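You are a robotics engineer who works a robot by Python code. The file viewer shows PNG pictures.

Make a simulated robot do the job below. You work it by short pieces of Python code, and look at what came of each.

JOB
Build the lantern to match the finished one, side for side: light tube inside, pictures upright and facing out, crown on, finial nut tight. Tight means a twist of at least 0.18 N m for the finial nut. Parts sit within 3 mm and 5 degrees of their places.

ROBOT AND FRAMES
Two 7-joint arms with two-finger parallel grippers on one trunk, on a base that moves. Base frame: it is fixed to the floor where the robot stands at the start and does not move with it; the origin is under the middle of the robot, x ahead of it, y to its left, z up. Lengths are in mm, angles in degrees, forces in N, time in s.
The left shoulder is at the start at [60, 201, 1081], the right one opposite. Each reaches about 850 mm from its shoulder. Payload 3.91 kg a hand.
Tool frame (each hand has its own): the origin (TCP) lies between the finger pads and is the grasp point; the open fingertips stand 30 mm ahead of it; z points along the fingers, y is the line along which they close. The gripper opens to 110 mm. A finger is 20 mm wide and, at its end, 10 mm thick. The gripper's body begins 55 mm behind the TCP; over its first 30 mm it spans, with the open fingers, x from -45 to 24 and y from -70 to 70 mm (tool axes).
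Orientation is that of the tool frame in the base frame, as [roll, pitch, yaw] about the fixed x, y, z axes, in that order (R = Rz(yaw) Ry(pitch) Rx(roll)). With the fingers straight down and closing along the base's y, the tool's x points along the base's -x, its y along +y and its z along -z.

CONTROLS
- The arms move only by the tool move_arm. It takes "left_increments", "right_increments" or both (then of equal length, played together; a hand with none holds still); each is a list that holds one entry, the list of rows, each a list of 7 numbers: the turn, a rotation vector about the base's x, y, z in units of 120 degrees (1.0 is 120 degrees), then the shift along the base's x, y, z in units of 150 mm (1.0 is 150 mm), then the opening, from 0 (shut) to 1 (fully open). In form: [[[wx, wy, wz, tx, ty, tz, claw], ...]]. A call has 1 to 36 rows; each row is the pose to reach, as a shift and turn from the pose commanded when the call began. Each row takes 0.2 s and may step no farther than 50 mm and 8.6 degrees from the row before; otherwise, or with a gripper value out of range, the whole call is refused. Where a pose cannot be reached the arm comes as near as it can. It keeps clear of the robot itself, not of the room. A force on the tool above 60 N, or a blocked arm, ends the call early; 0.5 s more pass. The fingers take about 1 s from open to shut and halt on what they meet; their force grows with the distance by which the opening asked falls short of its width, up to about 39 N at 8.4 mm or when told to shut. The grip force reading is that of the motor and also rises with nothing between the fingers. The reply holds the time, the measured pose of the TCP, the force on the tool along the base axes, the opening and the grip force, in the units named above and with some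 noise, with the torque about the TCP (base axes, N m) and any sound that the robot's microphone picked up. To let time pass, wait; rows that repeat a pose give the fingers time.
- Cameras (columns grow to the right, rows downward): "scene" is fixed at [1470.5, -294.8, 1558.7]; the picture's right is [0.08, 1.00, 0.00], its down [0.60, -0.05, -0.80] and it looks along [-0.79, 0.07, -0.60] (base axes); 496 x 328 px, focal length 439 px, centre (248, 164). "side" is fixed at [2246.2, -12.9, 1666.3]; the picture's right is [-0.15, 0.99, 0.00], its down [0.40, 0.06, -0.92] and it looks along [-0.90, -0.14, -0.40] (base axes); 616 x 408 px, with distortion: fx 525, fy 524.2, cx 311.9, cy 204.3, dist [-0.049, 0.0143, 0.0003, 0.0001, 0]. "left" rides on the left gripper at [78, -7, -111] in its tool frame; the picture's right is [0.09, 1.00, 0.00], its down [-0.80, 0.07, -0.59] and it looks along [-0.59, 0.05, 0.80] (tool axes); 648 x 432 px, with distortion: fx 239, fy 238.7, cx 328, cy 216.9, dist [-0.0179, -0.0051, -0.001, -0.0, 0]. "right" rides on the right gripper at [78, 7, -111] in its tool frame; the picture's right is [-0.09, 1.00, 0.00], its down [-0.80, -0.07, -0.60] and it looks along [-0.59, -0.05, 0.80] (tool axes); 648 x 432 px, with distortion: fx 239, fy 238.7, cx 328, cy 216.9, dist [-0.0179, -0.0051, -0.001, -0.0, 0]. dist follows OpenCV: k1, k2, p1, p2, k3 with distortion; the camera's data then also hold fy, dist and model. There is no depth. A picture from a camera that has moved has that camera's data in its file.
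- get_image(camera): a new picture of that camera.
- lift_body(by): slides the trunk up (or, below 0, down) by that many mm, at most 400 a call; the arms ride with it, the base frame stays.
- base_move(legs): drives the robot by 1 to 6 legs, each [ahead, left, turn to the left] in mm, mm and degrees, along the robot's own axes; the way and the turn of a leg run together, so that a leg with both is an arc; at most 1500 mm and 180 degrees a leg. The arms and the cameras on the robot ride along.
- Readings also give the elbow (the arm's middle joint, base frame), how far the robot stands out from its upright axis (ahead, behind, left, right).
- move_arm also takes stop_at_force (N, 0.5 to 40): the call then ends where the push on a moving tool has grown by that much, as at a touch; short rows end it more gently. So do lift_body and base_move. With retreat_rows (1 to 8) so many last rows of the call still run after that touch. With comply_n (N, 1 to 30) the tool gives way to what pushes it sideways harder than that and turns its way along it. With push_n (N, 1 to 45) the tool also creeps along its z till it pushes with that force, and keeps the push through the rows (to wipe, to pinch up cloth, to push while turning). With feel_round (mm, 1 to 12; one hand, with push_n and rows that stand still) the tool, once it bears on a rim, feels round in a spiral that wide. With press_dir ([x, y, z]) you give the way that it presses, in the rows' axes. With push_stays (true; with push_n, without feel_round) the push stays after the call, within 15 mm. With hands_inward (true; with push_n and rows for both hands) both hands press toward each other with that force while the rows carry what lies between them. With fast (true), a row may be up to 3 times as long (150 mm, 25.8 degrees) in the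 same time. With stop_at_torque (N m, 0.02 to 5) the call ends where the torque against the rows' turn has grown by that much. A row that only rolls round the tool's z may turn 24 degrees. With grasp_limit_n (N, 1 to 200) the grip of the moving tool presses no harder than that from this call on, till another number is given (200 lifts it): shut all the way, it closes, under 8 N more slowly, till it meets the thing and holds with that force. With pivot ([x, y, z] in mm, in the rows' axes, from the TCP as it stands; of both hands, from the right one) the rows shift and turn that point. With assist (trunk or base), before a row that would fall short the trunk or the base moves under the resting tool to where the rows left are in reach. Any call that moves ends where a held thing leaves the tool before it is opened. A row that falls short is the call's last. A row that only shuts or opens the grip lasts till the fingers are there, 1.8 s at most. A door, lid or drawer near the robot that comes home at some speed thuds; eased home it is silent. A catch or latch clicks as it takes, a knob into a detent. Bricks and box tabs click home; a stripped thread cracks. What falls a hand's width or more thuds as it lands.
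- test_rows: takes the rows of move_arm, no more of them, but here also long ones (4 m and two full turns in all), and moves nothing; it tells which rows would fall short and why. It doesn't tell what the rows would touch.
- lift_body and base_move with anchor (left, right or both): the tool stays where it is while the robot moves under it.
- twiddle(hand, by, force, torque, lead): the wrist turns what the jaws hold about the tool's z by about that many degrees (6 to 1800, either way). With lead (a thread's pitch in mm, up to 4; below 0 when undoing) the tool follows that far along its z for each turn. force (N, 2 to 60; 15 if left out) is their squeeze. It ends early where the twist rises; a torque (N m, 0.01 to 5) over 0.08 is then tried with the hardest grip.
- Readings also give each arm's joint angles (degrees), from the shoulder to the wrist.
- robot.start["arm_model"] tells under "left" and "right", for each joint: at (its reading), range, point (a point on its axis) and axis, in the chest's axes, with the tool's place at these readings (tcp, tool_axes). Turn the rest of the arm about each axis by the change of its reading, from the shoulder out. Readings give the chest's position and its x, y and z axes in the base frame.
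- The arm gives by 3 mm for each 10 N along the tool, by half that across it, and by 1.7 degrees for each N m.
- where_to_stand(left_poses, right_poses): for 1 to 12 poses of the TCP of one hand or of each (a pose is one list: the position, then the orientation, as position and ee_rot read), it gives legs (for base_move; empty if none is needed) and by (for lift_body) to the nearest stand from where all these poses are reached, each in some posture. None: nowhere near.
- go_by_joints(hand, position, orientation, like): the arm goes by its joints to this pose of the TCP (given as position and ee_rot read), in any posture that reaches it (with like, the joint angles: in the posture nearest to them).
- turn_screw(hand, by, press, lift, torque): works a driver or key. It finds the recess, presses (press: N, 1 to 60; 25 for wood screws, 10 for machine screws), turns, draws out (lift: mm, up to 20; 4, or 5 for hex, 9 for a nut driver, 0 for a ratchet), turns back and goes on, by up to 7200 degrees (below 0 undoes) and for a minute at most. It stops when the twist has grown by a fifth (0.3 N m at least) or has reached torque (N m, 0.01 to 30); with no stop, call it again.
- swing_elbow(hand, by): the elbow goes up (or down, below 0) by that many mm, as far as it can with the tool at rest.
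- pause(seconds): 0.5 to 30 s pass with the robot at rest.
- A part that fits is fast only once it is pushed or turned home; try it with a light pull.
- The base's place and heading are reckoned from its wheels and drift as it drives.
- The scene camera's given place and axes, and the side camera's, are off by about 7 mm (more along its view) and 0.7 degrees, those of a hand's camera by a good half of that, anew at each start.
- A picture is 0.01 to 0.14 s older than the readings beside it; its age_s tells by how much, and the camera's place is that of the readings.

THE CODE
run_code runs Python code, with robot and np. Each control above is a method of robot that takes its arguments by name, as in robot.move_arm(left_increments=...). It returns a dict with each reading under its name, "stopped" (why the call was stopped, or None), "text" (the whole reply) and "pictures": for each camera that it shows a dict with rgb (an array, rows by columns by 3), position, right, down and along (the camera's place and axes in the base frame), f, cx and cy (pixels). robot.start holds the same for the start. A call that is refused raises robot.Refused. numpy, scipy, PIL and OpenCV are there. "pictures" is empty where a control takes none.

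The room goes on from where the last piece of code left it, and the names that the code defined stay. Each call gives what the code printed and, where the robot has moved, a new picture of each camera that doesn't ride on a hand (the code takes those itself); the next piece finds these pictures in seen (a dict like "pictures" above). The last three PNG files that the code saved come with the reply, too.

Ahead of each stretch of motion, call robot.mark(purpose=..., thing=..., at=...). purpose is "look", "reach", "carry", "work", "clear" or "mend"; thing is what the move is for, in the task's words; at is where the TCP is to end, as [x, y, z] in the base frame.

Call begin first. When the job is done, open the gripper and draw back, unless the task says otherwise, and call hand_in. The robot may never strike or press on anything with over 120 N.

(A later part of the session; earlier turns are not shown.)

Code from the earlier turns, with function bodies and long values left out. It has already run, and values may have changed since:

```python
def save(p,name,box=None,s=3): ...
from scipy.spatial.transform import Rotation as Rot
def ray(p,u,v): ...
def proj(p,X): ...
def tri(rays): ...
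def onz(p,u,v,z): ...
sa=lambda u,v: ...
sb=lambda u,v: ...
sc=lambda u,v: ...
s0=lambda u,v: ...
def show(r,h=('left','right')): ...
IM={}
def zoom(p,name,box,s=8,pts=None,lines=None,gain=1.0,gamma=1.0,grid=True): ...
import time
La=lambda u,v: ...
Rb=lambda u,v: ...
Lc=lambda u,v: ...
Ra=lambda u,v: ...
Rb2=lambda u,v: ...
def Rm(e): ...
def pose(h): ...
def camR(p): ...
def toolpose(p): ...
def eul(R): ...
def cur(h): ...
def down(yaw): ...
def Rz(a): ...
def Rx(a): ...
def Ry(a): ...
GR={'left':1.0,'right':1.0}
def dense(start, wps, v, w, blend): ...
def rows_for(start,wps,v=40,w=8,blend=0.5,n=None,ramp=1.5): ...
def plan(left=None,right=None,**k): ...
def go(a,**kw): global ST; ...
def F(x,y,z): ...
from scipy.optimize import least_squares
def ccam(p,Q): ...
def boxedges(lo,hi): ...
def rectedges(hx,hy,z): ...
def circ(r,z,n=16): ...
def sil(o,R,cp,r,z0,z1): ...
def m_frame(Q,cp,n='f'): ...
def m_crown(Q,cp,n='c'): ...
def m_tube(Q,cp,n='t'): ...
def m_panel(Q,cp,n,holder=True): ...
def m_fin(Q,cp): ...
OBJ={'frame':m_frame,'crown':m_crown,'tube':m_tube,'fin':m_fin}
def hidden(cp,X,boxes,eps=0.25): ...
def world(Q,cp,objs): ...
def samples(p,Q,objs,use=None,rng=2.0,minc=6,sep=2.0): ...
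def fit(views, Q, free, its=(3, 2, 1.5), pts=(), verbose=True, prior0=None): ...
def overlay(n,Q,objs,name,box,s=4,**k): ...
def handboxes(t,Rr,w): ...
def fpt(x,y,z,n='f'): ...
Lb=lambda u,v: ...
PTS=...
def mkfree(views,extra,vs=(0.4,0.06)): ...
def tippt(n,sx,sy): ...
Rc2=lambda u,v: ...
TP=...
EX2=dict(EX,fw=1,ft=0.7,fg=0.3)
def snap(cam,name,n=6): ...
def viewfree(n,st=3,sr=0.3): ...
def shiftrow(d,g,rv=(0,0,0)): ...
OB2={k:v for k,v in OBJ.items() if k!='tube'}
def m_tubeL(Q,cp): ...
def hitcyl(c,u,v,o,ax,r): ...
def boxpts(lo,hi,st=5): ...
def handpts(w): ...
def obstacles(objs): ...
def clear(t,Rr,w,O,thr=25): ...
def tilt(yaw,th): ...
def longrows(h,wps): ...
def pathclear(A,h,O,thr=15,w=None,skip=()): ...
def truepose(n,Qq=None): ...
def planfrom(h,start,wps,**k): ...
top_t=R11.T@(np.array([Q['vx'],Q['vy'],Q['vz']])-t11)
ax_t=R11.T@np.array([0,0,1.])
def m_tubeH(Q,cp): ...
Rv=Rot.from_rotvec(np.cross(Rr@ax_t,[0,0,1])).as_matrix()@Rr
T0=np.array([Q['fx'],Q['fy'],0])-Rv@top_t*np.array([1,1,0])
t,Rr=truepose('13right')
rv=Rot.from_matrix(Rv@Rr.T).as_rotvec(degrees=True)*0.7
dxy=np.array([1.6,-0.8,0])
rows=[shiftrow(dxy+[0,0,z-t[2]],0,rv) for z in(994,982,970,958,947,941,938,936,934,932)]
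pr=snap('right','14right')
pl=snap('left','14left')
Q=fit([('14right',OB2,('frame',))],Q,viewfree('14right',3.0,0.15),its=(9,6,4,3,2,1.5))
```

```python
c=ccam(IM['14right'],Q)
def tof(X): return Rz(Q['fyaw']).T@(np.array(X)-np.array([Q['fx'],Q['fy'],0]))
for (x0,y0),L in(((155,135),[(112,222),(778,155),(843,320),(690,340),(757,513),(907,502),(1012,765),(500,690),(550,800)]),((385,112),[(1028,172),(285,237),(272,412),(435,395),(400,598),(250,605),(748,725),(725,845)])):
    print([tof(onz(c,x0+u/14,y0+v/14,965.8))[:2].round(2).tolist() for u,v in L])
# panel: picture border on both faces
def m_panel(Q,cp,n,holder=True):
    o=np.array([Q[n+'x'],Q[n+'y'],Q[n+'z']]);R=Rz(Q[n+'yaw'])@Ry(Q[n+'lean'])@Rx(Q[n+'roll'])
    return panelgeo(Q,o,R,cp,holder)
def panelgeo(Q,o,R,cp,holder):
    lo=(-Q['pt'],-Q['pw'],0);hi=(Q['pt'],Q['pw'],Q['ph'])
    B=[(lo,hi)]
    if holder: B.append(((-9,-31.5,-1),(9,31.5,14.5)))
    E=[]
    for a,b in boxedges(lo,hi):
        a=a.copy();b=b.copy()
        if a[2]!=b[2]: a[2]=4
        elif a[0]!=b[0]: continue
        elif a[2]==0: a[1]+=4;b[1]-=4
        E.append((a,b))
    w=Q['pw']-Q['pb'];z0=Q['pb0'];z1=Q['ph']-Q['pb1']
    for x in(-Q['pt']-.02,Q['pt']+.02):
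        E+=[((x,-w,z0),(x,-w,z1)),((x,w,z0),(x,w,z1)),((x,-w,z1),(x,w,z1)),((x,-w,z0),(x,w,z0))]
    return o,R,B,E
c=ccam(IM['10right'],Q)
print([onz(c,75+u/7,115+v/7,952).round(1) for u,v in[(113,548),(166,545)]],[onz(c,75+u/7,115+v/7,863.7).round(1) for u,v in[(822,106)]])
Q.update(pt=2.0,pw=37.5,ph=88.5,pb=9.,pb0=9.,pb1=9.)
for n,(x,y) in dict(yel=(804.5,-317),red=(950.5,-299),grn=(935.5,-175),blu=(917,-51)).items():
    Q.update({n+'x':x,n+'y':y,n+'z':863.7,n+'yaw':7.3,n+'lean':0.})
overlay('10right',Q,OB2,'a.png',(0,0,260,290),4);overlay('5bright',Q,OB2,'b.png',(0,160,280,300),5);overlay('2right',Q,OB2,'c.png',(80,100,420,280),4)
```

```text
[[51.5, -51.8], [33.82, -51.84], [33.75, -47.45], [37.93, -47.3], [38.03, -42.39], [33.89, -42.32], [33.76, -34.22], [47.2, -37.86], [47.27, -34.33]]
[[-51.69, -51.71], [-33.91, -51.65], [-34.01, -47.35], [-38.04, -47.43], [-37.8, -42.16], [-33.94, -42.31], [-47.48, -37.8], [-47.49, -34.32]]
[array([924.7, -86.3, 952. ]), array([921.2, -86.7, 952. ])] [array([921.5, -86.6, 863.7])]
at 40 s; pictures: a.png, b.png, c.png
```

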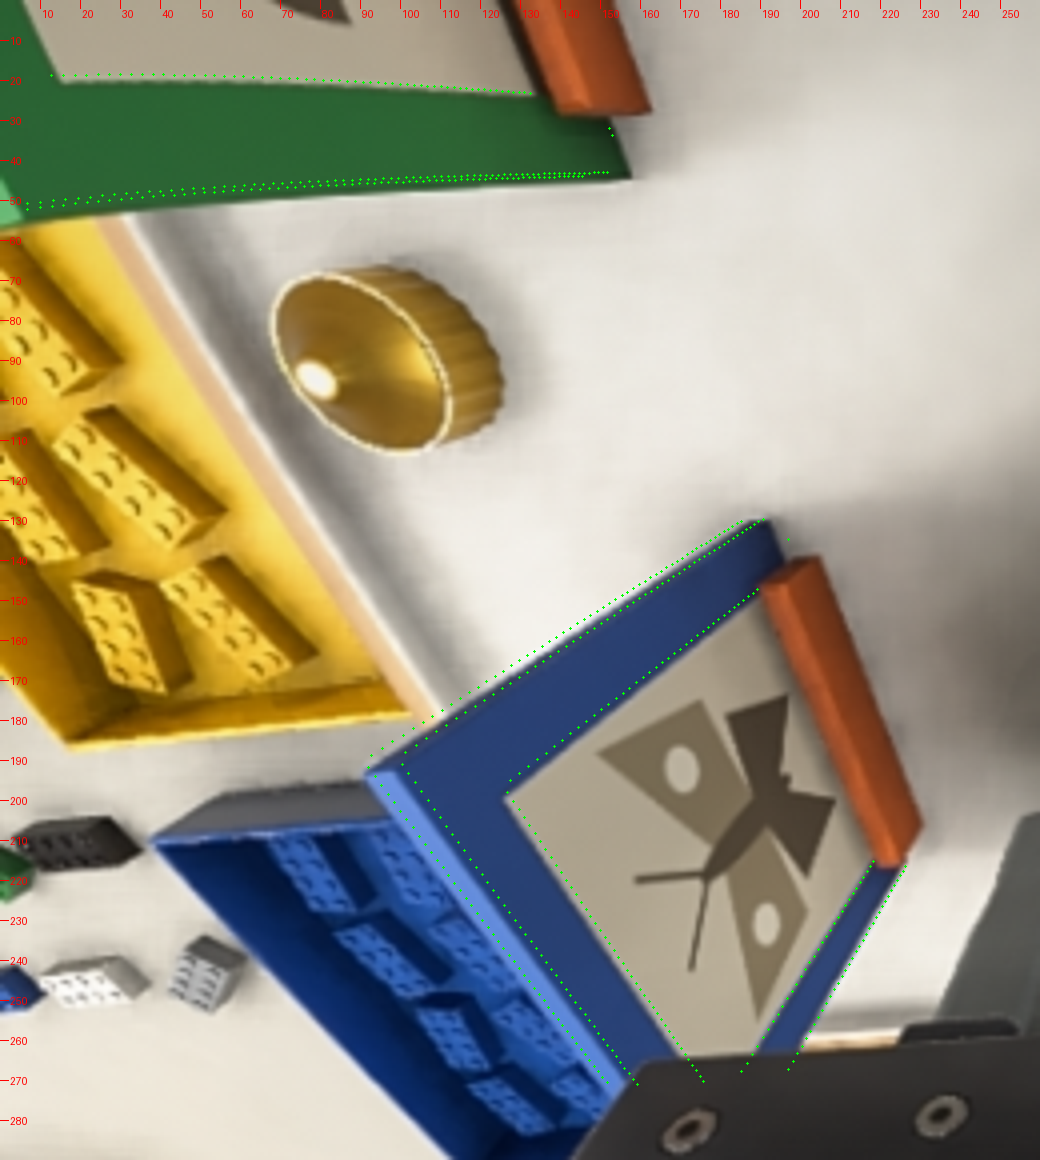

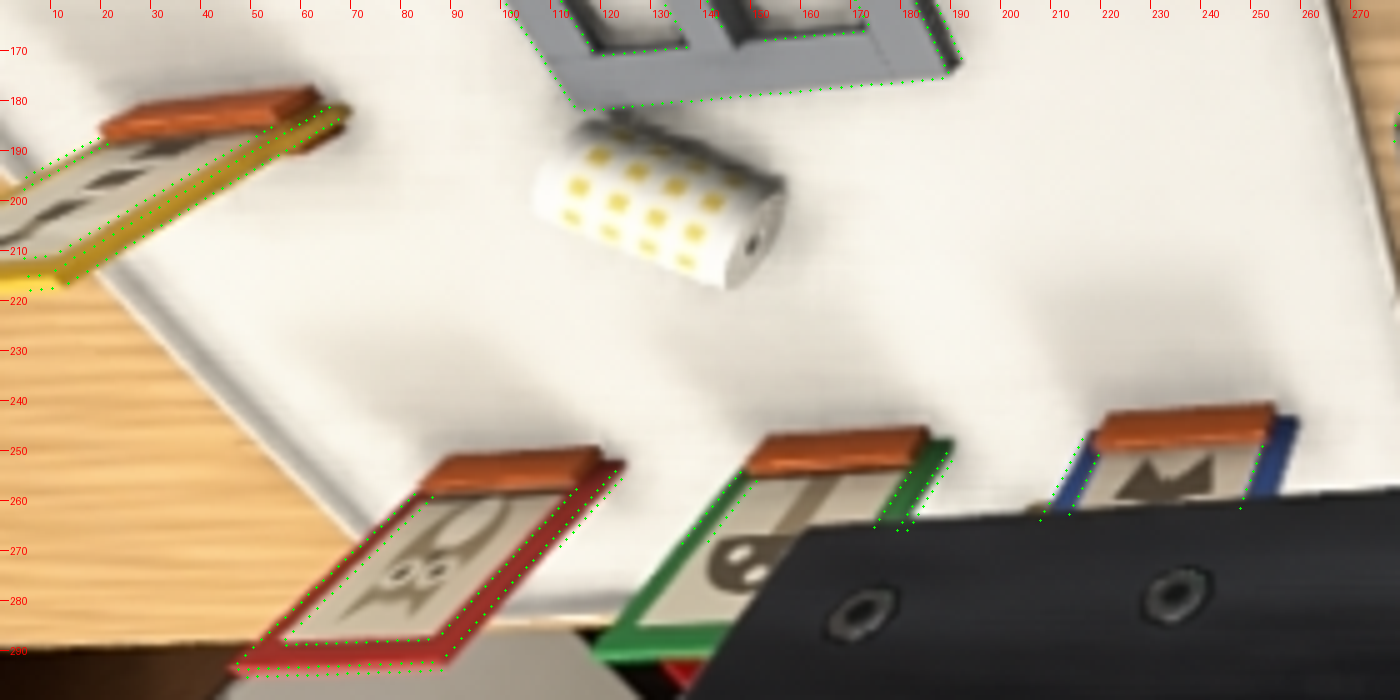

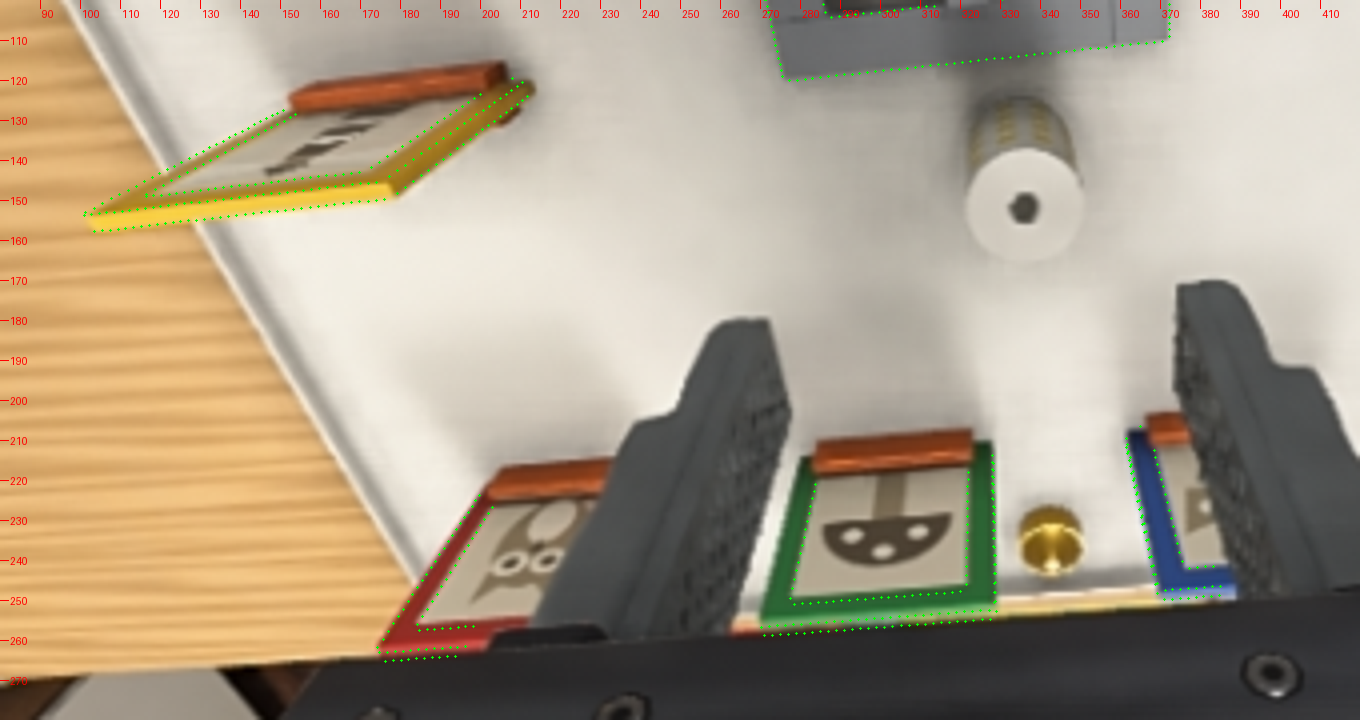

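```python
import re
def fit(views,Q,free,its=(3,2,1.5),pts=(),verbose=True,prior0=None,nfev=12):
    Q=dict(Q);keys=list(free)
    for k in keys:Q.setdefault(k,0.)
    x0=np.array([(prior0 or {}).get(k,Q[k]) for k in keys]);sg=np.array([free[k] for k in keys])
    names=[v[0] for v in views]
    rel={n:np.array([(k.split('_')[0]==n) if (k.split('_')[0] in names) else (k[0]==IM[n]['cam'][0] if k[:2] in('l_','r_') else True) for k in keys]) for n in names}
    for rng in its:
        SS=[]
        for n,objs,use in views:
            s,_=samples(IM[n],Q,objs,use,rng);G={}
            for k in sorted(set(a[0] for a in s)):
                z=[a for a in s if a[0]==k];G[k]=[np.array([a[i] for a in z]) for i in range(1,6)]
            SS.append(G)
        cache={}
        def res(x,parts=False):
            q=dict(Q);q.update(zip(keys,x));out=[]
            for (n,objs,use),G in zip(views,SS):
                key=(n,x[rel[n]].tobytes())
                if key not in cache:
                    o=[];c=ccam(IM[n],q);_,E=world(q,c['position'],{k:objs[k] for k in G})
                    for k,(i,u,uv,N,w) in G.items():
                        e=E[k][i];X=e[:,0]+(e[:,1]-e[:,0])*u[:,None];o.append(((n,k),((proj(c,X)-uv)*N).sum(1),w))
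                    for m,f,uv in pts:
                        if m==n:o.append(((n,'pt'),(proj(c,f(q))[0]-np.array(uv)),np.ones(2)*2))
                    cache[key]=o
                out+=cache[key]
            if parts:return out
            r=np.concatenate([a*w for _,a,w in out])/0.25
            r=np.sign(r)*np.sqrt(2*np.log1p(r*r/2))
            return np.concatenate([r*0.5,(x-x0)/sg])
        so=least_squares(res,np.array([Q[k] for k in keys]),x_scale=sg,max_nfev=nfev)
        Q.update(zip(keys,map(float,so.x)))
    sd=np.sqrt(np.diag(np.linalg.inv(so.jac.T@so.jac)))
    if verbose:
        print(' '.join('%s/%s:%d,%.2f'%(a[0],a[1],len(r),np.median(abs(r))*1.48) for a,r,w in res(so.x,True) if a[1]!='pt'))
        print(', '.join('%s %.2f(%.2f)'%(k,Q[k],s) for k,s in zip(keys,sd)))
    return Q
PN=('yel','red','grn','blu')
Q['yely']+=1.2;Q['bluy']+=1;Q['grny']+=.8;Q['redy']+=1;Q['pb1']=10;Q['pt']=1.8
EP={'pw':1,'ph':1,'pt':0.1,'pb':1,'pb1':1}
for n in PN: EP.update({n+'x':3,n+'y':3,n+'z':0.3,n+'yaw':1.5,n+'lean':1.5})
t=time.time()
VP=[(n,OB2,PN) for n in('1left','1right','2right','3right','5bright','6right','10right')]
Q=fit(VP,Q,EP,its=(2,1.5,1.2),nfev=8);print(time.time()-t)
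```

```text
1left/grn:75,0.29 1left/red:99,0.50 1left/yel:35,0.10 1right/blu:7,0.08 1right/grn:32,0.19 1right/red:19,0.39 1right/yel:75,0.57 2right/blu:34,0.57 2right/grn:123,0.36 2right/red:58,0.74 2right/yel:178,0.31 3right/yel:203,0.26 5bright/blu:23,0.18 5bright/grn:27,0.11 5bright/red:87,0.39 5bright/yel:67,0.18 6right/grn:93,0.20 6right/red:285,0.27 6right/yel:149,0.30 10right/blu:242,0.23 10right/grn:64,0.18
pw 37.04(0.06), ph 89.62(0.19), pt 2.01(0.02), pb 9.05(0.05), pb1 10.94(0.14), yelx 804.95(0.05), yely -316.16(0.08), yelz 862.92(0.20), yelyaw 7.06(0.04), yellean -0.10(0.05), redx 948.56(0.22), redy -297.79(0.22), redz 864.09(0.22), redyaw 7.10(0.09), redlean 0.13(0.10), grnx 932.34(0.21), grny -173.92(0.05), grnz 864.03(0.22), grnyaw 7.55(0.18), grnlean 0.27(0.17), blux 917.32(0.15), bluy -50.53(0.11), bluz 863.89(0.20), bluyaw 7.17(0.12), blulean -0.35(0.14)
8.022516012191772
at 40 s; pictures: none, as the robot has not moved
```

```python
t=time.time()
VA=[(n,OBJ,('frame','crown','tube')+PN) for n in('1left','1right','2right','3right')]+[('2left',OBJ,('frame','crown'))]+[(n,OB2,('frame','crown')+PN) for n in('5bright','6right','10right')]+[('8right',OB2,('crown',)),('7right',OB2,('crown',))]+[(n,OB2,('frame',)) for n in('12right','14right')]
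EXA=dict(EX2,**EP);EXA['pt']=0.3
Qg=fit(VA,Q,mkfree(VA,EXA,(1.0,0.15)),its=(1.5,),pts=PTS+TP,prior0={**{k:0. for k in mkfree(VA,{})},'ft':30,'fg':0,'fw':9},nfev=8);print(time.time()-t)
```

```text
1left/crown:317,0.12 1left/frame:271,0.22 1left/grn:75,0.13 1left/red:100,0.14 1left/tube:42,0.23 1left/yel:34,0.07 1right/blu:7,0.04 1right/crown:236,0.33 1right/frame:467,0.22 1right/grn:32,0.19 1right/red:19,0.16 1right/tube:23,0.27 1right/yel:72,0.12 2right/blu:34,0.18 2right/crown:350,0.42 2right/frame:343,0.16 2right/grn:133,0.20 2right/red:66,0.25 2right/tube:27,0.29 2right/yel:179,0.16 3right/crown:453,0.23 3right/frame:41,0.09 3right/tube:82,0.31 3right/yel:205,0.26 2left/crown:122,0.17 2left/frame:486,0.26 5bright/blu:24,0.15 5bright/crown:334,0.15 5bright/frame:236,0.25 5bright/grn:28,0.26 5bright/red:88,0.21 5bright/yel:68,0.14 6right/crown:409,0.18 6right/frame:36,0.71 6right/grn:83,0.11 6right/red:243,0.17 6right/yel:150,0.22 10right/blu:244,0.22 10right/crown:444,0.18 10right/grn:66,0.16 8right/crown:310,0.18 7right/crown:612,0.15 12right/frame:249,0.30 14right/frame:544,0.16
l_tx 1.26(0.77), l_ty 2.56(0.77), l_tz -0.01(0.96), l_rx -0.01(0.11), l_ry -0.08(0.11), l_rz 0.03(0.11), r_tx 1.51(0.29), r_ty -0.06(0.17), r_tz -1.76(0.53), r_rx -0.49(0.05), r_ry -0.04(0.05), r_rz -0.04(0.07), fx 699.37(0.37), fy 96.36(0.44), fyaw 7.27(0.07), z0 862.20(0.52), zb 877.17(0.50), zp 966.98(0.48), a 51.77(0.10), b 34.06(0.07), hb 57.59(0.11), zr 986.90(0.58), rr 2.92(0.03), cx 732.05(0.36), cy -153.97(0.36), cyaw 7.44(0.07), ch 55.97(0.10), cw 40.22(0.07), czr 872.51(0.50), czb 864.11(0.51), czs 879.27(0.50), cs 5.93(0.02), tx 815.33(0.40), ty -132.02(0.35), tz 913.79(0.55), tr 16.13(0.07), th 4.16(0.16), fw 9.32(0.11), ft 29.98(0.54), fg 0.54(0.17), pw 37.16(0.09), ph 89.95(0.50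), pt 1.99(0.02), pb 9.09(0.05), pb1 9.94(0.16), yelx 804.54(0.48), yely -315.15(0.54), yelz 863.06(0.22), yelyaw 7.19(0.08), yellean -0.03(0.07), redx 948.06(0.62), redy -296.79(0.58), redz 864.03(0.22), redyaw 7.30(0.10), redlean -0.10(0.11), grnx 932.52(0.54), grny -173.09(0.42), grnz 863.97(0.22), grnyaw 7.37(0.19), grnlean -0.17(0.17), blux 917.12(0.48), bluy -49.42(0.40), bluz 863.88(0.24), bluyaw 7.11(0.13), blulean -0.16(0.18), 1left_tx -0.82(0.76), 1left_ty 0.43(0.79), 1left_tz -0.11(0.74), 1left_rx -0.06(0.11), 1left_ry -0.05(0.11), 1left_rz -0.00(0.11), 1right_tx -0.05(0.51), 1right_ty 1.03(0.48), 1right_tz 0.67(0.47), 1right_rx 0.08(0.06), 1right_ry 0.02(0.07), 1right_rz -0.10(0.05), 2right_tx -0.10(0.38), 2right_ty 0.51(0.37), 2right_tz 0.16(0.35), 2right_rx 0.12(0.06), 2right_ry 0.06(0.06), 2right_rz -0.03(0.05), 3right_tx 1.43(0.40), 3right_ty 1.47(0.37), 3right_tz -0.05(0.33), 3right_rx -0.10(0.06), 3right_ry -0.09(0.08), 3right_rz 0.03(0.05), 2left_tx 0.09(0.78), 2left_ty 0.26(0.78), 2left_tz -0.51(0.74), 2left_rx -0.03(0.11), 2left_ry 0.01(0.11), 2left_rz -0.06(0.11), 5bright_tx 0.14(0.47), 5bright_ty 1.49(0.48), 5bright_tz -0.03(0.43), 5bright_rx 0.02(0.06), 5bright_ry -0.10(0.07), 5bright_rz 0.03(0.05), 6right_tx -0.30(0.39), 6right_ty -0.24(0.45), 6right_tz 0.10(0.35), 6right_rx -0.10(0.07), 6right_ry -0.11(0.07), 6right_rz 0.04(0.05), 10right_tx -1.30(0.38), 10right_ty -1.37(0.38), 10right_tz 0.15(0.35), 10right_rx 0.08(0.07), 10right_ry 0.02(0.07), 10right_rz 0.04(0.05), 8right_tx 0.75(0.42), 8right_ty -0.63(0.56), 8right_tz -0.15(0.47), 8right_rx -0.09(0.08), 8right_ry -0.03(0.08), 8right_rz 0.11(0.09), 7right_tx -0.34(0.38), 7right_ty -0.61(0.48), 7right_tz 0.60(0.38), 7right_rx -0.10(0.08), 7right_ry 0.12(0.08), 7right_rz 0.04(0.07), 12right_tx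 -0.02(0.47), 12right_ty -1.80(0.53), 12right_tz -1.48(0.45), 12right_rx -0.01(0.10), 12right_ry 0.03(0.08), 12right_rz -0.02(0.08), 14right_tx 0.64(0.39), 14right_ty -1.02(0.43), 14right_tz 0.50(0.34), 14right_rx 0.07(0.06), 14right_ry -0.03(0.06), 14right_rz -0.04(0.06)
13.948239088058472
at 40 s; pictures: none, as the robot has not moved
```

```python
Q=Qg
Q.update(vx=Q['fx'],vy=Q['fy'],vz=Q['zb']+49.5)
SC=dict(OB2,tube=m_tubeH)   # the present scene
O=obstacles(SC)
t,Rr=truepose('14right')
def ptop(n): return np.array([Q[n+'x'],Q[n+'y'],Q[n+'z']+Q['ph']])
robot.mark(purpose='clear',thing='light tube',at=[699,96,1030])
GR['right']=0.38
A=planfrom('right',(t,Rr),[(t+[0,0,100],Rr,0.38),(t+[60,-95,115],down(277.3),0.3),(ptop('red')+[-20,30,80],down(277.3),0.22),(ptop('red')+[0,0,45],down(277.3),0.22)],v=42,blend=0.4)
A['right_increments'][0].insert(0,shiftrow((0,0,0),0.38))
print((np.array(A['right_increments'][0])[:,3:6]*150+t).round(),pathclear(A,'right',O,20),robot.test_rows(**A)['text'])
```

```text
[[ 698.   98.  937.]
 [ 698.   98.  950.]
 [ 698.   98.  987.]
 [ 700.   95. 1025.]
 [ 715.   72. 1041.]
 [ 736.   38. 1046.]
 [ 757.    5. 1050.]
 [ 778.  -29. 1050.]
 [ 800.  -63. 1047.]
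 [ 821.  -97. 1045.]
 [ 843. -131. 1043.]
 [ 864. -165. 1041.]
 [ 885. -199. 1038.]
 [ 907. -233. 1036.]
 [ 927. -265. 1030.]
 [ 943. -289. 1008.]
 [ 948. -297.  999.]] {'tip-frame': (17.7, 0), 'tip-tube': (4.0, 0), 'fing-frame': (17.7, 0), 'fing-tube': (4.1, 0), 'body-frame': (4.5, 0), 'tip-red': (17.4, 16)} every row is in reach
at 40 s; pictures: scene, side
```

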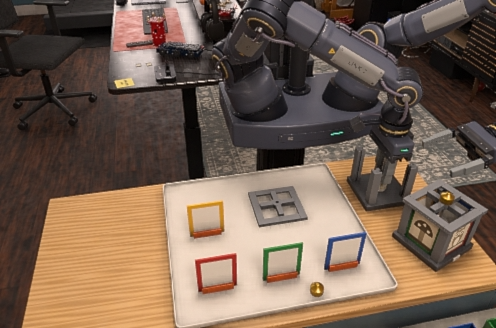

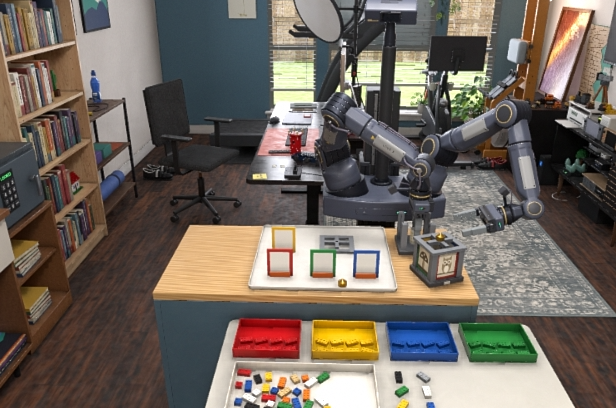

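```python
robot.mark(purpose='clear',thing='light tube',at=[699,96,1030])
A=planfrom('right',(t,Rr),[(t+[0,0,92],Rr,0.38)],v=42)
A['right_increments'][0].insert(0,shiftrow((0,0,0),0.38))
r=go(A)
pr=snap('right','15right')
Q=fit([('15right',SC,('frame',))],Q,viewfree('15right',2.0,0.15),its=(4,3,2,1.5))
G=ptop('red')+[0,0,5]
robot.mark(purpose='reach',thing='red owl panel',at=G.round().tolist())
t,Rr=truepose('15right')
A=planfrom('right',(t,Rr),[(t+[60,-95,15],down(277.3),0.3),(G+[-12,20,80],down(277.3),0.22),(G+[0,0,50],down(277.3),0.22),(G,down(277.3),0.22)],v=40,blend=0.3)
print((np.array(A['right_increments'][0])[-6:,3:6]*150+t).round(),pathclear(A,'right',O,20))
r=go(A)
pr=snap('right','16right')
overlay('15right',Q,SC,'a.png',(200,30,450,270),4)
overlay('16right',Q,SC,'b.png',(0,0,648,290),2.2)
```

```text
t 42.0 stopped None
right [696.7, 99.6, 1027.5] [-180.0, -0.5, -82.6] F [0.1, 0.1, 0.1] T [0.01, -0.02, -0.01] w 41.7 g 0.1 q [-20.3, 48.4, 32.5, 84.0, -39.4, 74.2, -25.8]
15right/frame:252,0.22
15right_tx 0.33(0.25), 15right_ty -3.22(0.26), 15right_tz -0.30(0.23), 15right_rx 0.20(0.07), 15right_ry 0.00(0.07), 15right_rz 0.11(0.07)
[[ 893. -209. 1040.]
 [ 914. -243. 1040.]
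 [ 935. -275. 1036.]
 [ 947. -294. 1007.]
 [ 948. -297.  972.]
 [ 948. -297.  959.]] {'tip-red': (9.9, 13), 'fing-red': (9.9, 14)}
t 45.5 stopped None
right [948.8, -298.2, 960.1] [180.0, 0.0, -82.8] F [-0.5, 0.2, 0.1] T [-0.02, 0.0, 0.03] w 24.6 g 0.1 q [21.0, 56.2, 26.2, 48.2, -42.3, 79.4, -88.1]
at 45 s; pictures: scene, side, a.png, b.png
```

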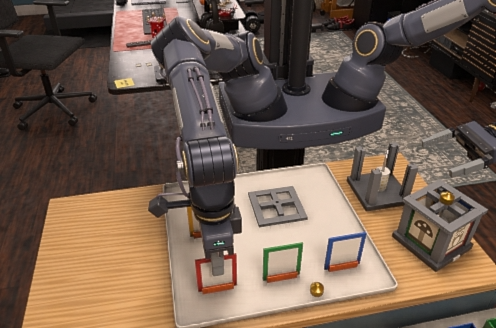

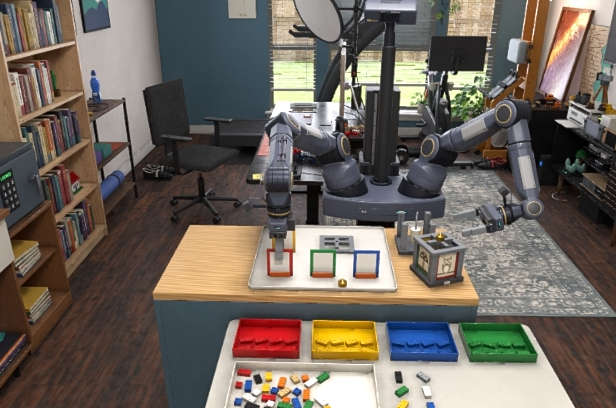

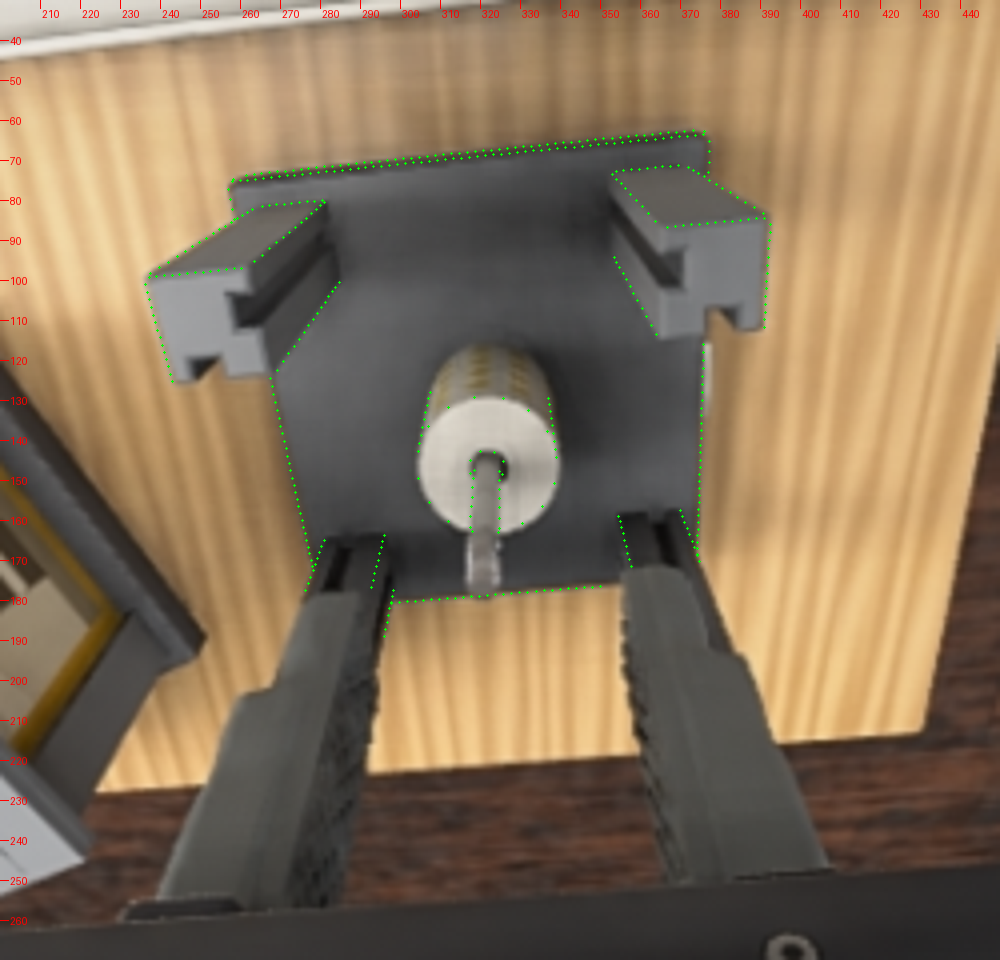

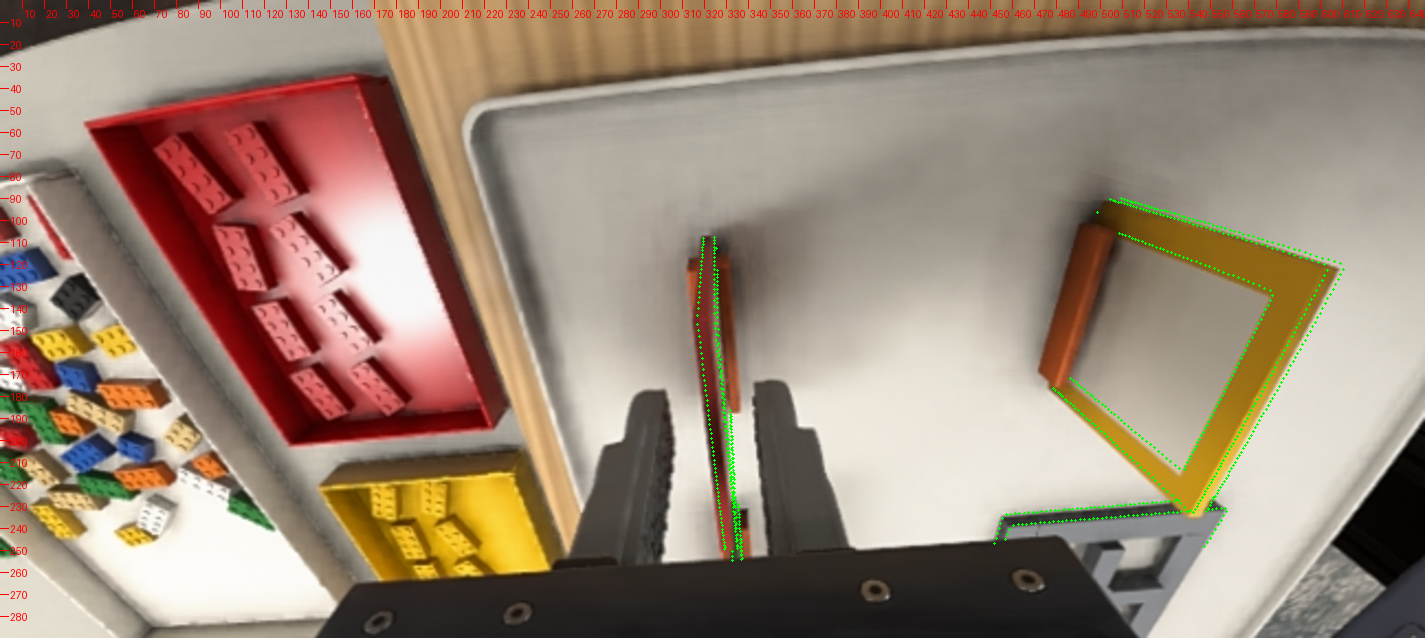

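```python
Q=fit([('16right',SC,('yel','red','crown'))],Q,viewfree('16right',2.0,0.15),its=(3,2,1.5))
t,Rr=truepose('16right');print(t,eul(Rr),Rr.T@(ptop('red')-t))
overlay('16right',Q,SC,'a.png',(280,95,370,265),7,gamma=0.8)
```

```text
16right/crown:98,0.15 16right/red:84,0.21 16right/yel:312,0.23
16right_tx -1.31(0.13), 16right_ty -0.54(0.16), 16right_tz 0.11(0.11), 16right_rx -0.07(0.04), 16right_ry -0.12(0.05), 16right_rz 0.04(0.05)
[ 948.72034173 -296.58908709  960.68189619] [-1.79893796e+02 -9.79200153e-02 -8.28175294e+01] [0.1007646  0.69452117 6.70757976]
at 45 s; pictures: a.png
```

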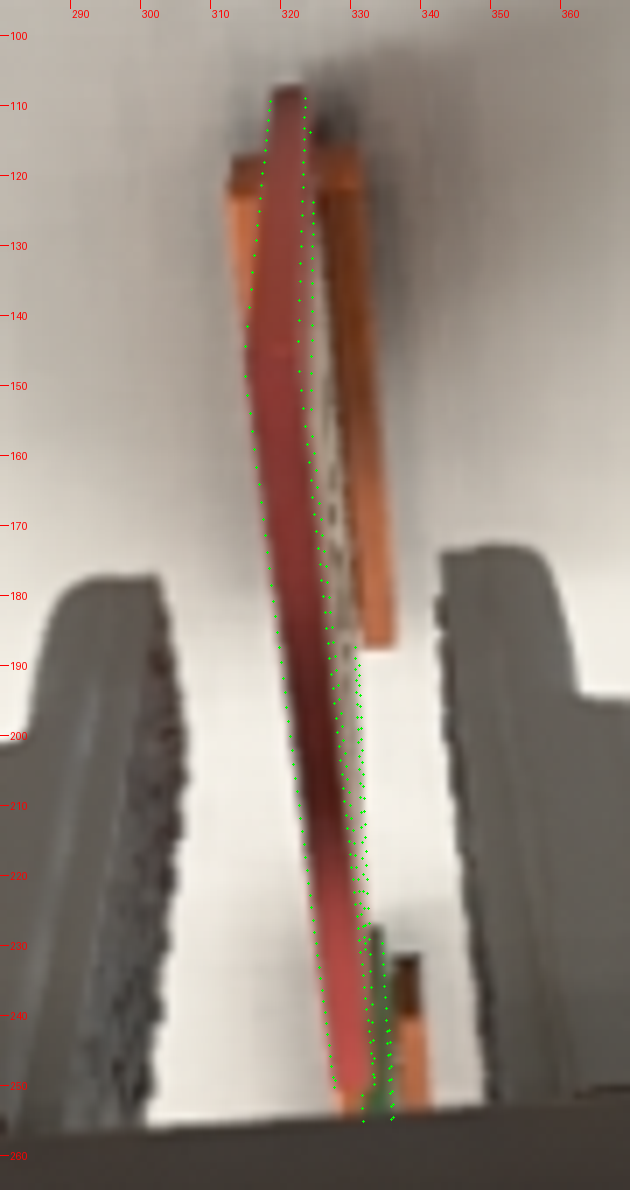

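```python
def Fw(x,y,z): return np.array([Q['fx'],Q['fy'],0])+Rz(Q['fyaw'])@np.array([x,y,0])+np.array([0,0,z])
SL=44.87
def grip_panel(n,view):
    t,Rr=truepose(view);e=Rr.T@(ptop(n)-t);d=Rr@np.array([e[0],e[1],0])
    r=go({'right_increments':[[shiftrow(d,GR['right']),shiftrow(d,0)]]})
    return r
def inhand(n,view):
    t,Rr=truepose(view);o=np.array([Q[n+'x'],Q[n+'y'],Q[n+'z']]);e=Rr.T@(o-t)
    return e
def m_held(view):
    t0,R0=toolpose(IM[view])
    def f(Q,cp):
        t=t0+np.array([Q.get(view+'_t'+k,0) for k in 'xyz']);Rr=Rot.from_rotvec([Q.get(view+'_r'+k,0) for k in 'xyz'],degrees=True).as_matrix()@R0
        o,R=heldpose(Q,t,Rr);return panelgeo(Q,o,R,cp,False)
    return f
RH0=np.array([[0,1,0],[1,0,0],[0,0,-1.]])
def heldpose(Q,t,Rr):
    # hx,hy,hz: bottom middle in the tool frame
    return t+Rr@np.array([Q['hx'],Q['hy'],Q['hz']]),Rr@Rot.from_rotvec([Q['hrx'],Q['hry'],Q['hrz']],degrees=True).as_matrix()@RH0
r=grip_panel('red','16right')
pr=snap('right','17right')
Q=fit([('17right',SC,('yel','red','crown'))],Q,viewfree('17right',2.0,0.15),its=(3,2,1.5))
e=inhand('red','17right');t,Rr=truepose('17right');print(e,eul(Rr))
Q.update(hx=e[0],hy=e[1],hz=e[2],hrx=0.,hry=0.,hrz=0.)
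assert r['right_grip_force']>15
H=Fw(-SL,0,Q['zp']+6+e[2]);Rt=down(270+Q['fyaw'])
robot.mark(purpose='carry',thing='red owl panel',at=Fw(-SL,0,Q['zb']+e[2]).round().tolist())
A=planfrom('right',(t,Rr),[(t+[0,0,22],Rr,0),(t+[0,0,50],Rr,0),(t+[-35,30,118],Rt,0),(H+[45,-60,18],Rt,0),(H+[0,0,14],Rt,0),(H,Rt,0)],v=36,blend=0.3,ramp=2.5)
print((np.array(A['right_increments'][0])[:,3:6]*150+t).round(),robot.test_rows(**A)['text'])
r=go(A)
pr=snap('right','18right');pl=snap('left','18left')
SC.pop('red')
overlay('18right',Q,dict(SC,held=m_held('18right')),'a.png',(200,30,450,270),5)
zoom(pl,'b.png',(300,0,420,130),8)
```

```text
t 46.4 stopped None
right [948.6, -298.0, 959.4] [-179.9, 0.1, -82.9] F [-0.2, 0.2, -0.7] T [0.0, 0.02, -0.02] w 2.9 g 38.9 q [21.1, 56.1, 26.1, 48.4, -42.3, 79.3, -88.1]
17right/crown:97,0.10 17right/red:50,0.27 17right/yel:309,0.19
17right_tx -1.72(0.14), 17right_ty -0.65(0.16), 17right_tz -0.26(0.12), 17right_rx -0.05(0.04), 17right_ry -0.10(0.05), 17right_rz -0.03(0.05)
[-0.55006905 -0.2009083  95.86123084] [-1.79934215e+02 -8.83037067e-02 -8.29196696e+01]
[[ 948. -297.  967.]
 [ 948. -297.  988.]
 [ 942. -292. 1020.]
 [ 927. -280. 1050.]
 [ 911. -264. 1075.]
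 [ 891. -237. 1079.]
 [ 871. -208. 1080.]
 [ 850. -179. 1081.]
 [ 829. -150. 1081.]
 [ 808. -121. 1082.]
 [ 788.  -92. 1083.]
 [ 767.  -63. 1084.]
 [ 746.  -34. 1085.]
 [ 726.   -5. 1086.]
 [ 705.   23. 1087.]
 [ 684.   52. 1085.]
 [ 664.   79. 1083.]
 [ 656.   89. 1074.]
 [ 655.   91. 1069.]] every row is in reach
t 50.8 stopped None
right [656.1, 91.6, 1068.0] [-179.9, 0.0, -82.9] F [0.1, -0.3, -0.4] T [-0.01, -0.01, -0.01] w 2.8 g 39.0 q [-21.4, 41.9, 35.7, 88.4, -36.1, 76.9, -22.4]
at 51 s; pictures: scene, side, a.png, b.png
```

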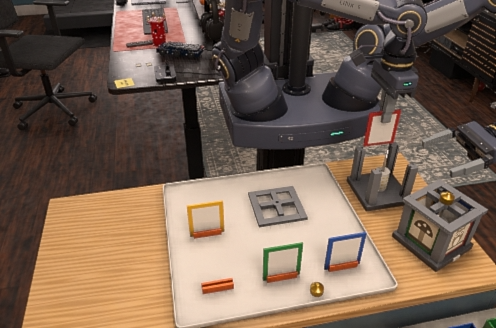

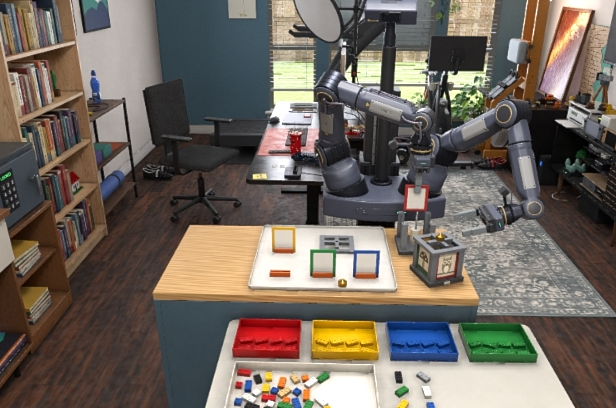

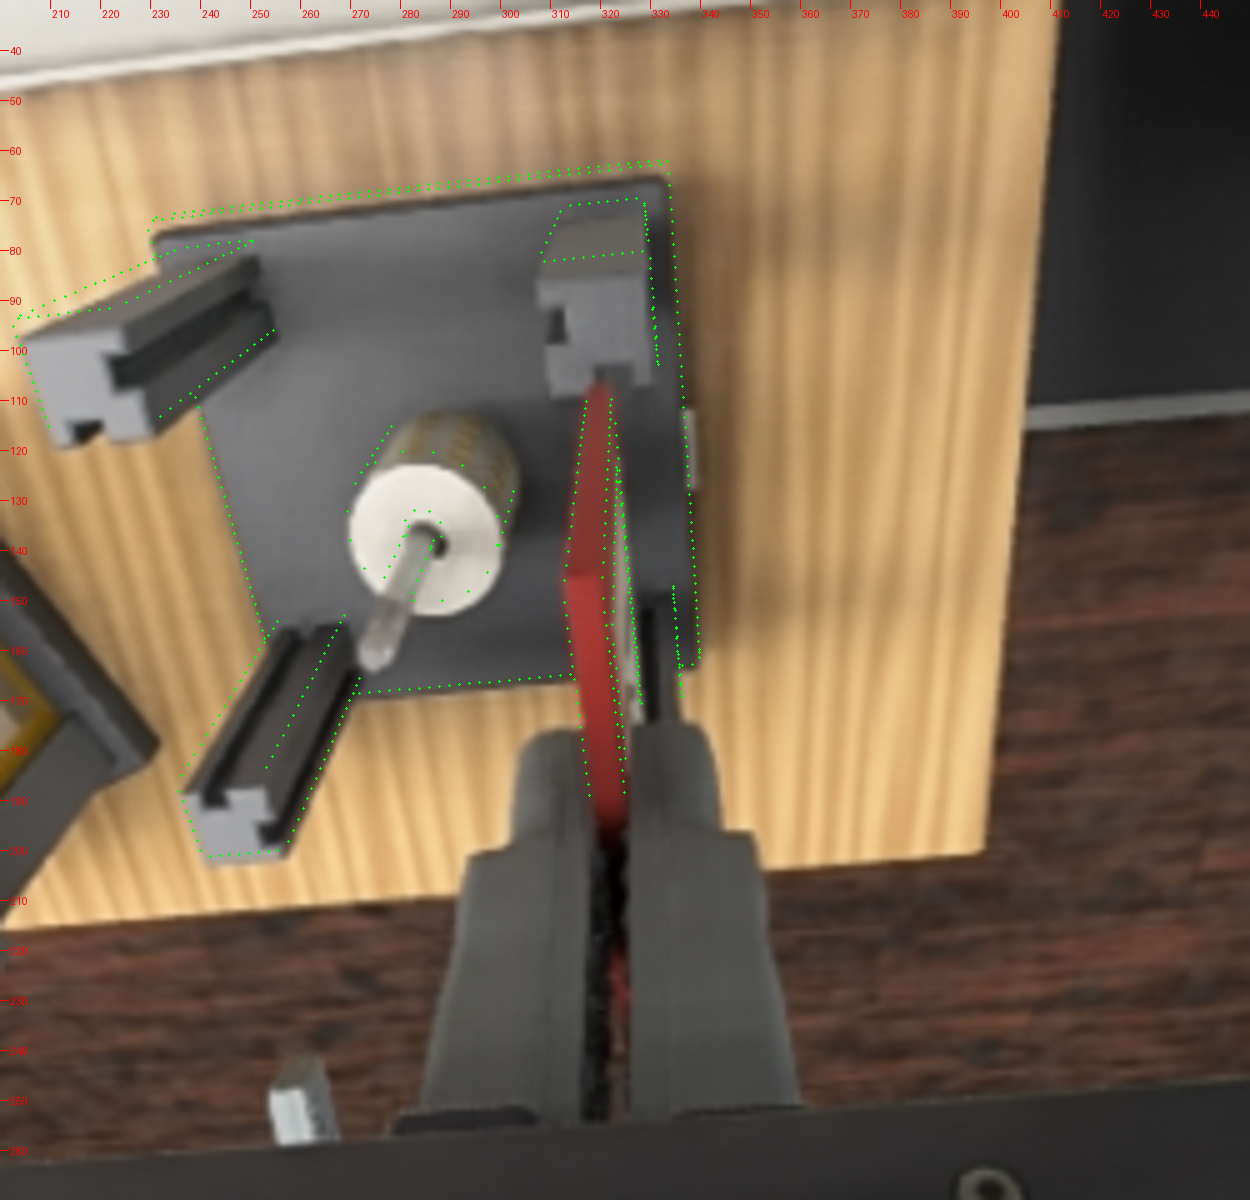

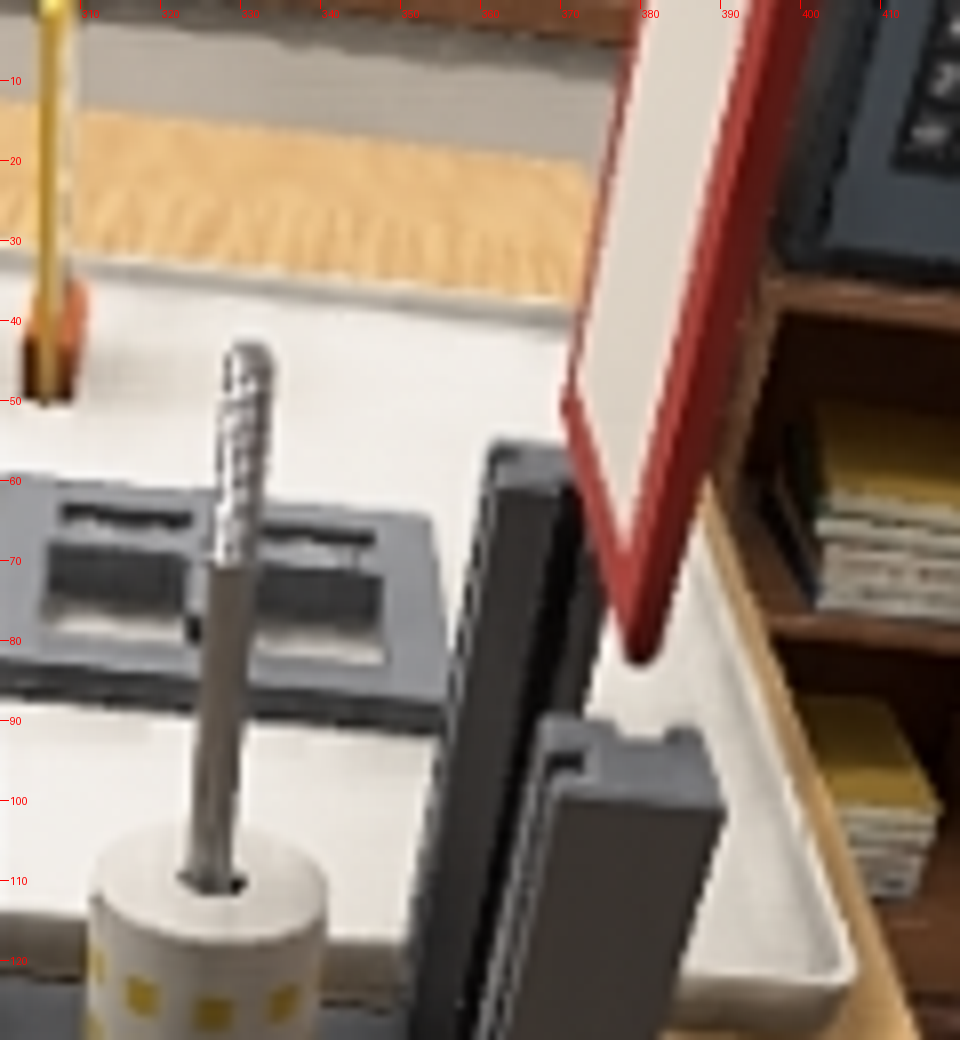

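```python
def measure_held(k,verbose=True,left=True):
    global Q
    vr,vl=k+'right',k+'left'
    S=dict(SC,held=m_held(vr))
    Q=fit([(vr,S,('frame',))],Q,viewfree(vr,2.5,0.15),its=(5,4,3,2,1.5),verbose=verbose)
    vs=[(vr,S,('held',))]
    if left:
        t,Rr=truepose(vr);IM[vl]['extra']=handboxes(t,Rr,4)
        Q=fit([(vl,S,('frame',))],Q,viewfree(vl,2.0,0.15),its=(3,2,1.5),verbose=verbose)
        vs.append((vl,S,('held',)))
    Q=fit(vs,Q,dict(hx=0.7,hy=0.5,hz=0.5,hrx=0.3,hry=0.5,hrz=0.3),its=(2,1.5,1.2))
    t,Rr=truepose(vr);o,R=heldpose(Q,t,Rr)
    print('tool',t.round(2),eul(Rr).round(2))
    print('corners',[tof(o+R@np.array([0,s*Q['pw'],0])).round(2) for s in(-1,1)],'up',(Rz(Q['fyaw']).T@R[:,2]).round(4))
    return S
S=measure_held('18')
overlay('18right',Q,S,'a.png',(290,70,360,200),9)
overlay('18left',Q,S,'b.png',(340,0,420,120),9)
```

```text
18right/frame:270,0.30
18right_tx -0.41(0.41), 18right_ty -3.56(0.40), 18right_tz 0.13(0.34), 18right_rx 0.14(0.09), 18right_ry -0.04(0.08), 18right_rz -0.02(0.07)
18left/frame:433,0.29
18left_tx -0.23(0.34), 18left_ty 1.22(0.24), 18left_tz 1.27(0.29), 18left_rx 0.11(0.07), 18left_ry 0.03(0.06), 18left_rz -0.12(0.07)
18right/held:72,0.20 18left/held:130,0.30
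hx 0.60(0.42), hy -0.20(0.10), hz 96.41(0.28), hrx -0.02(0.09), hry -0.07(0.35), hrz -0.03(0.09)
tool [ 656.67   90.98 1068.55] [-1.799e+02  1.000e-02 -8.284e+01]
corners [array([-42.63,  36.66, 972.2 ]), array([-42.72, -37.67, 972.08])] up [-0.0013 -0.0015  1.    ]
at 51 s; pictures: a.png, b.png
```

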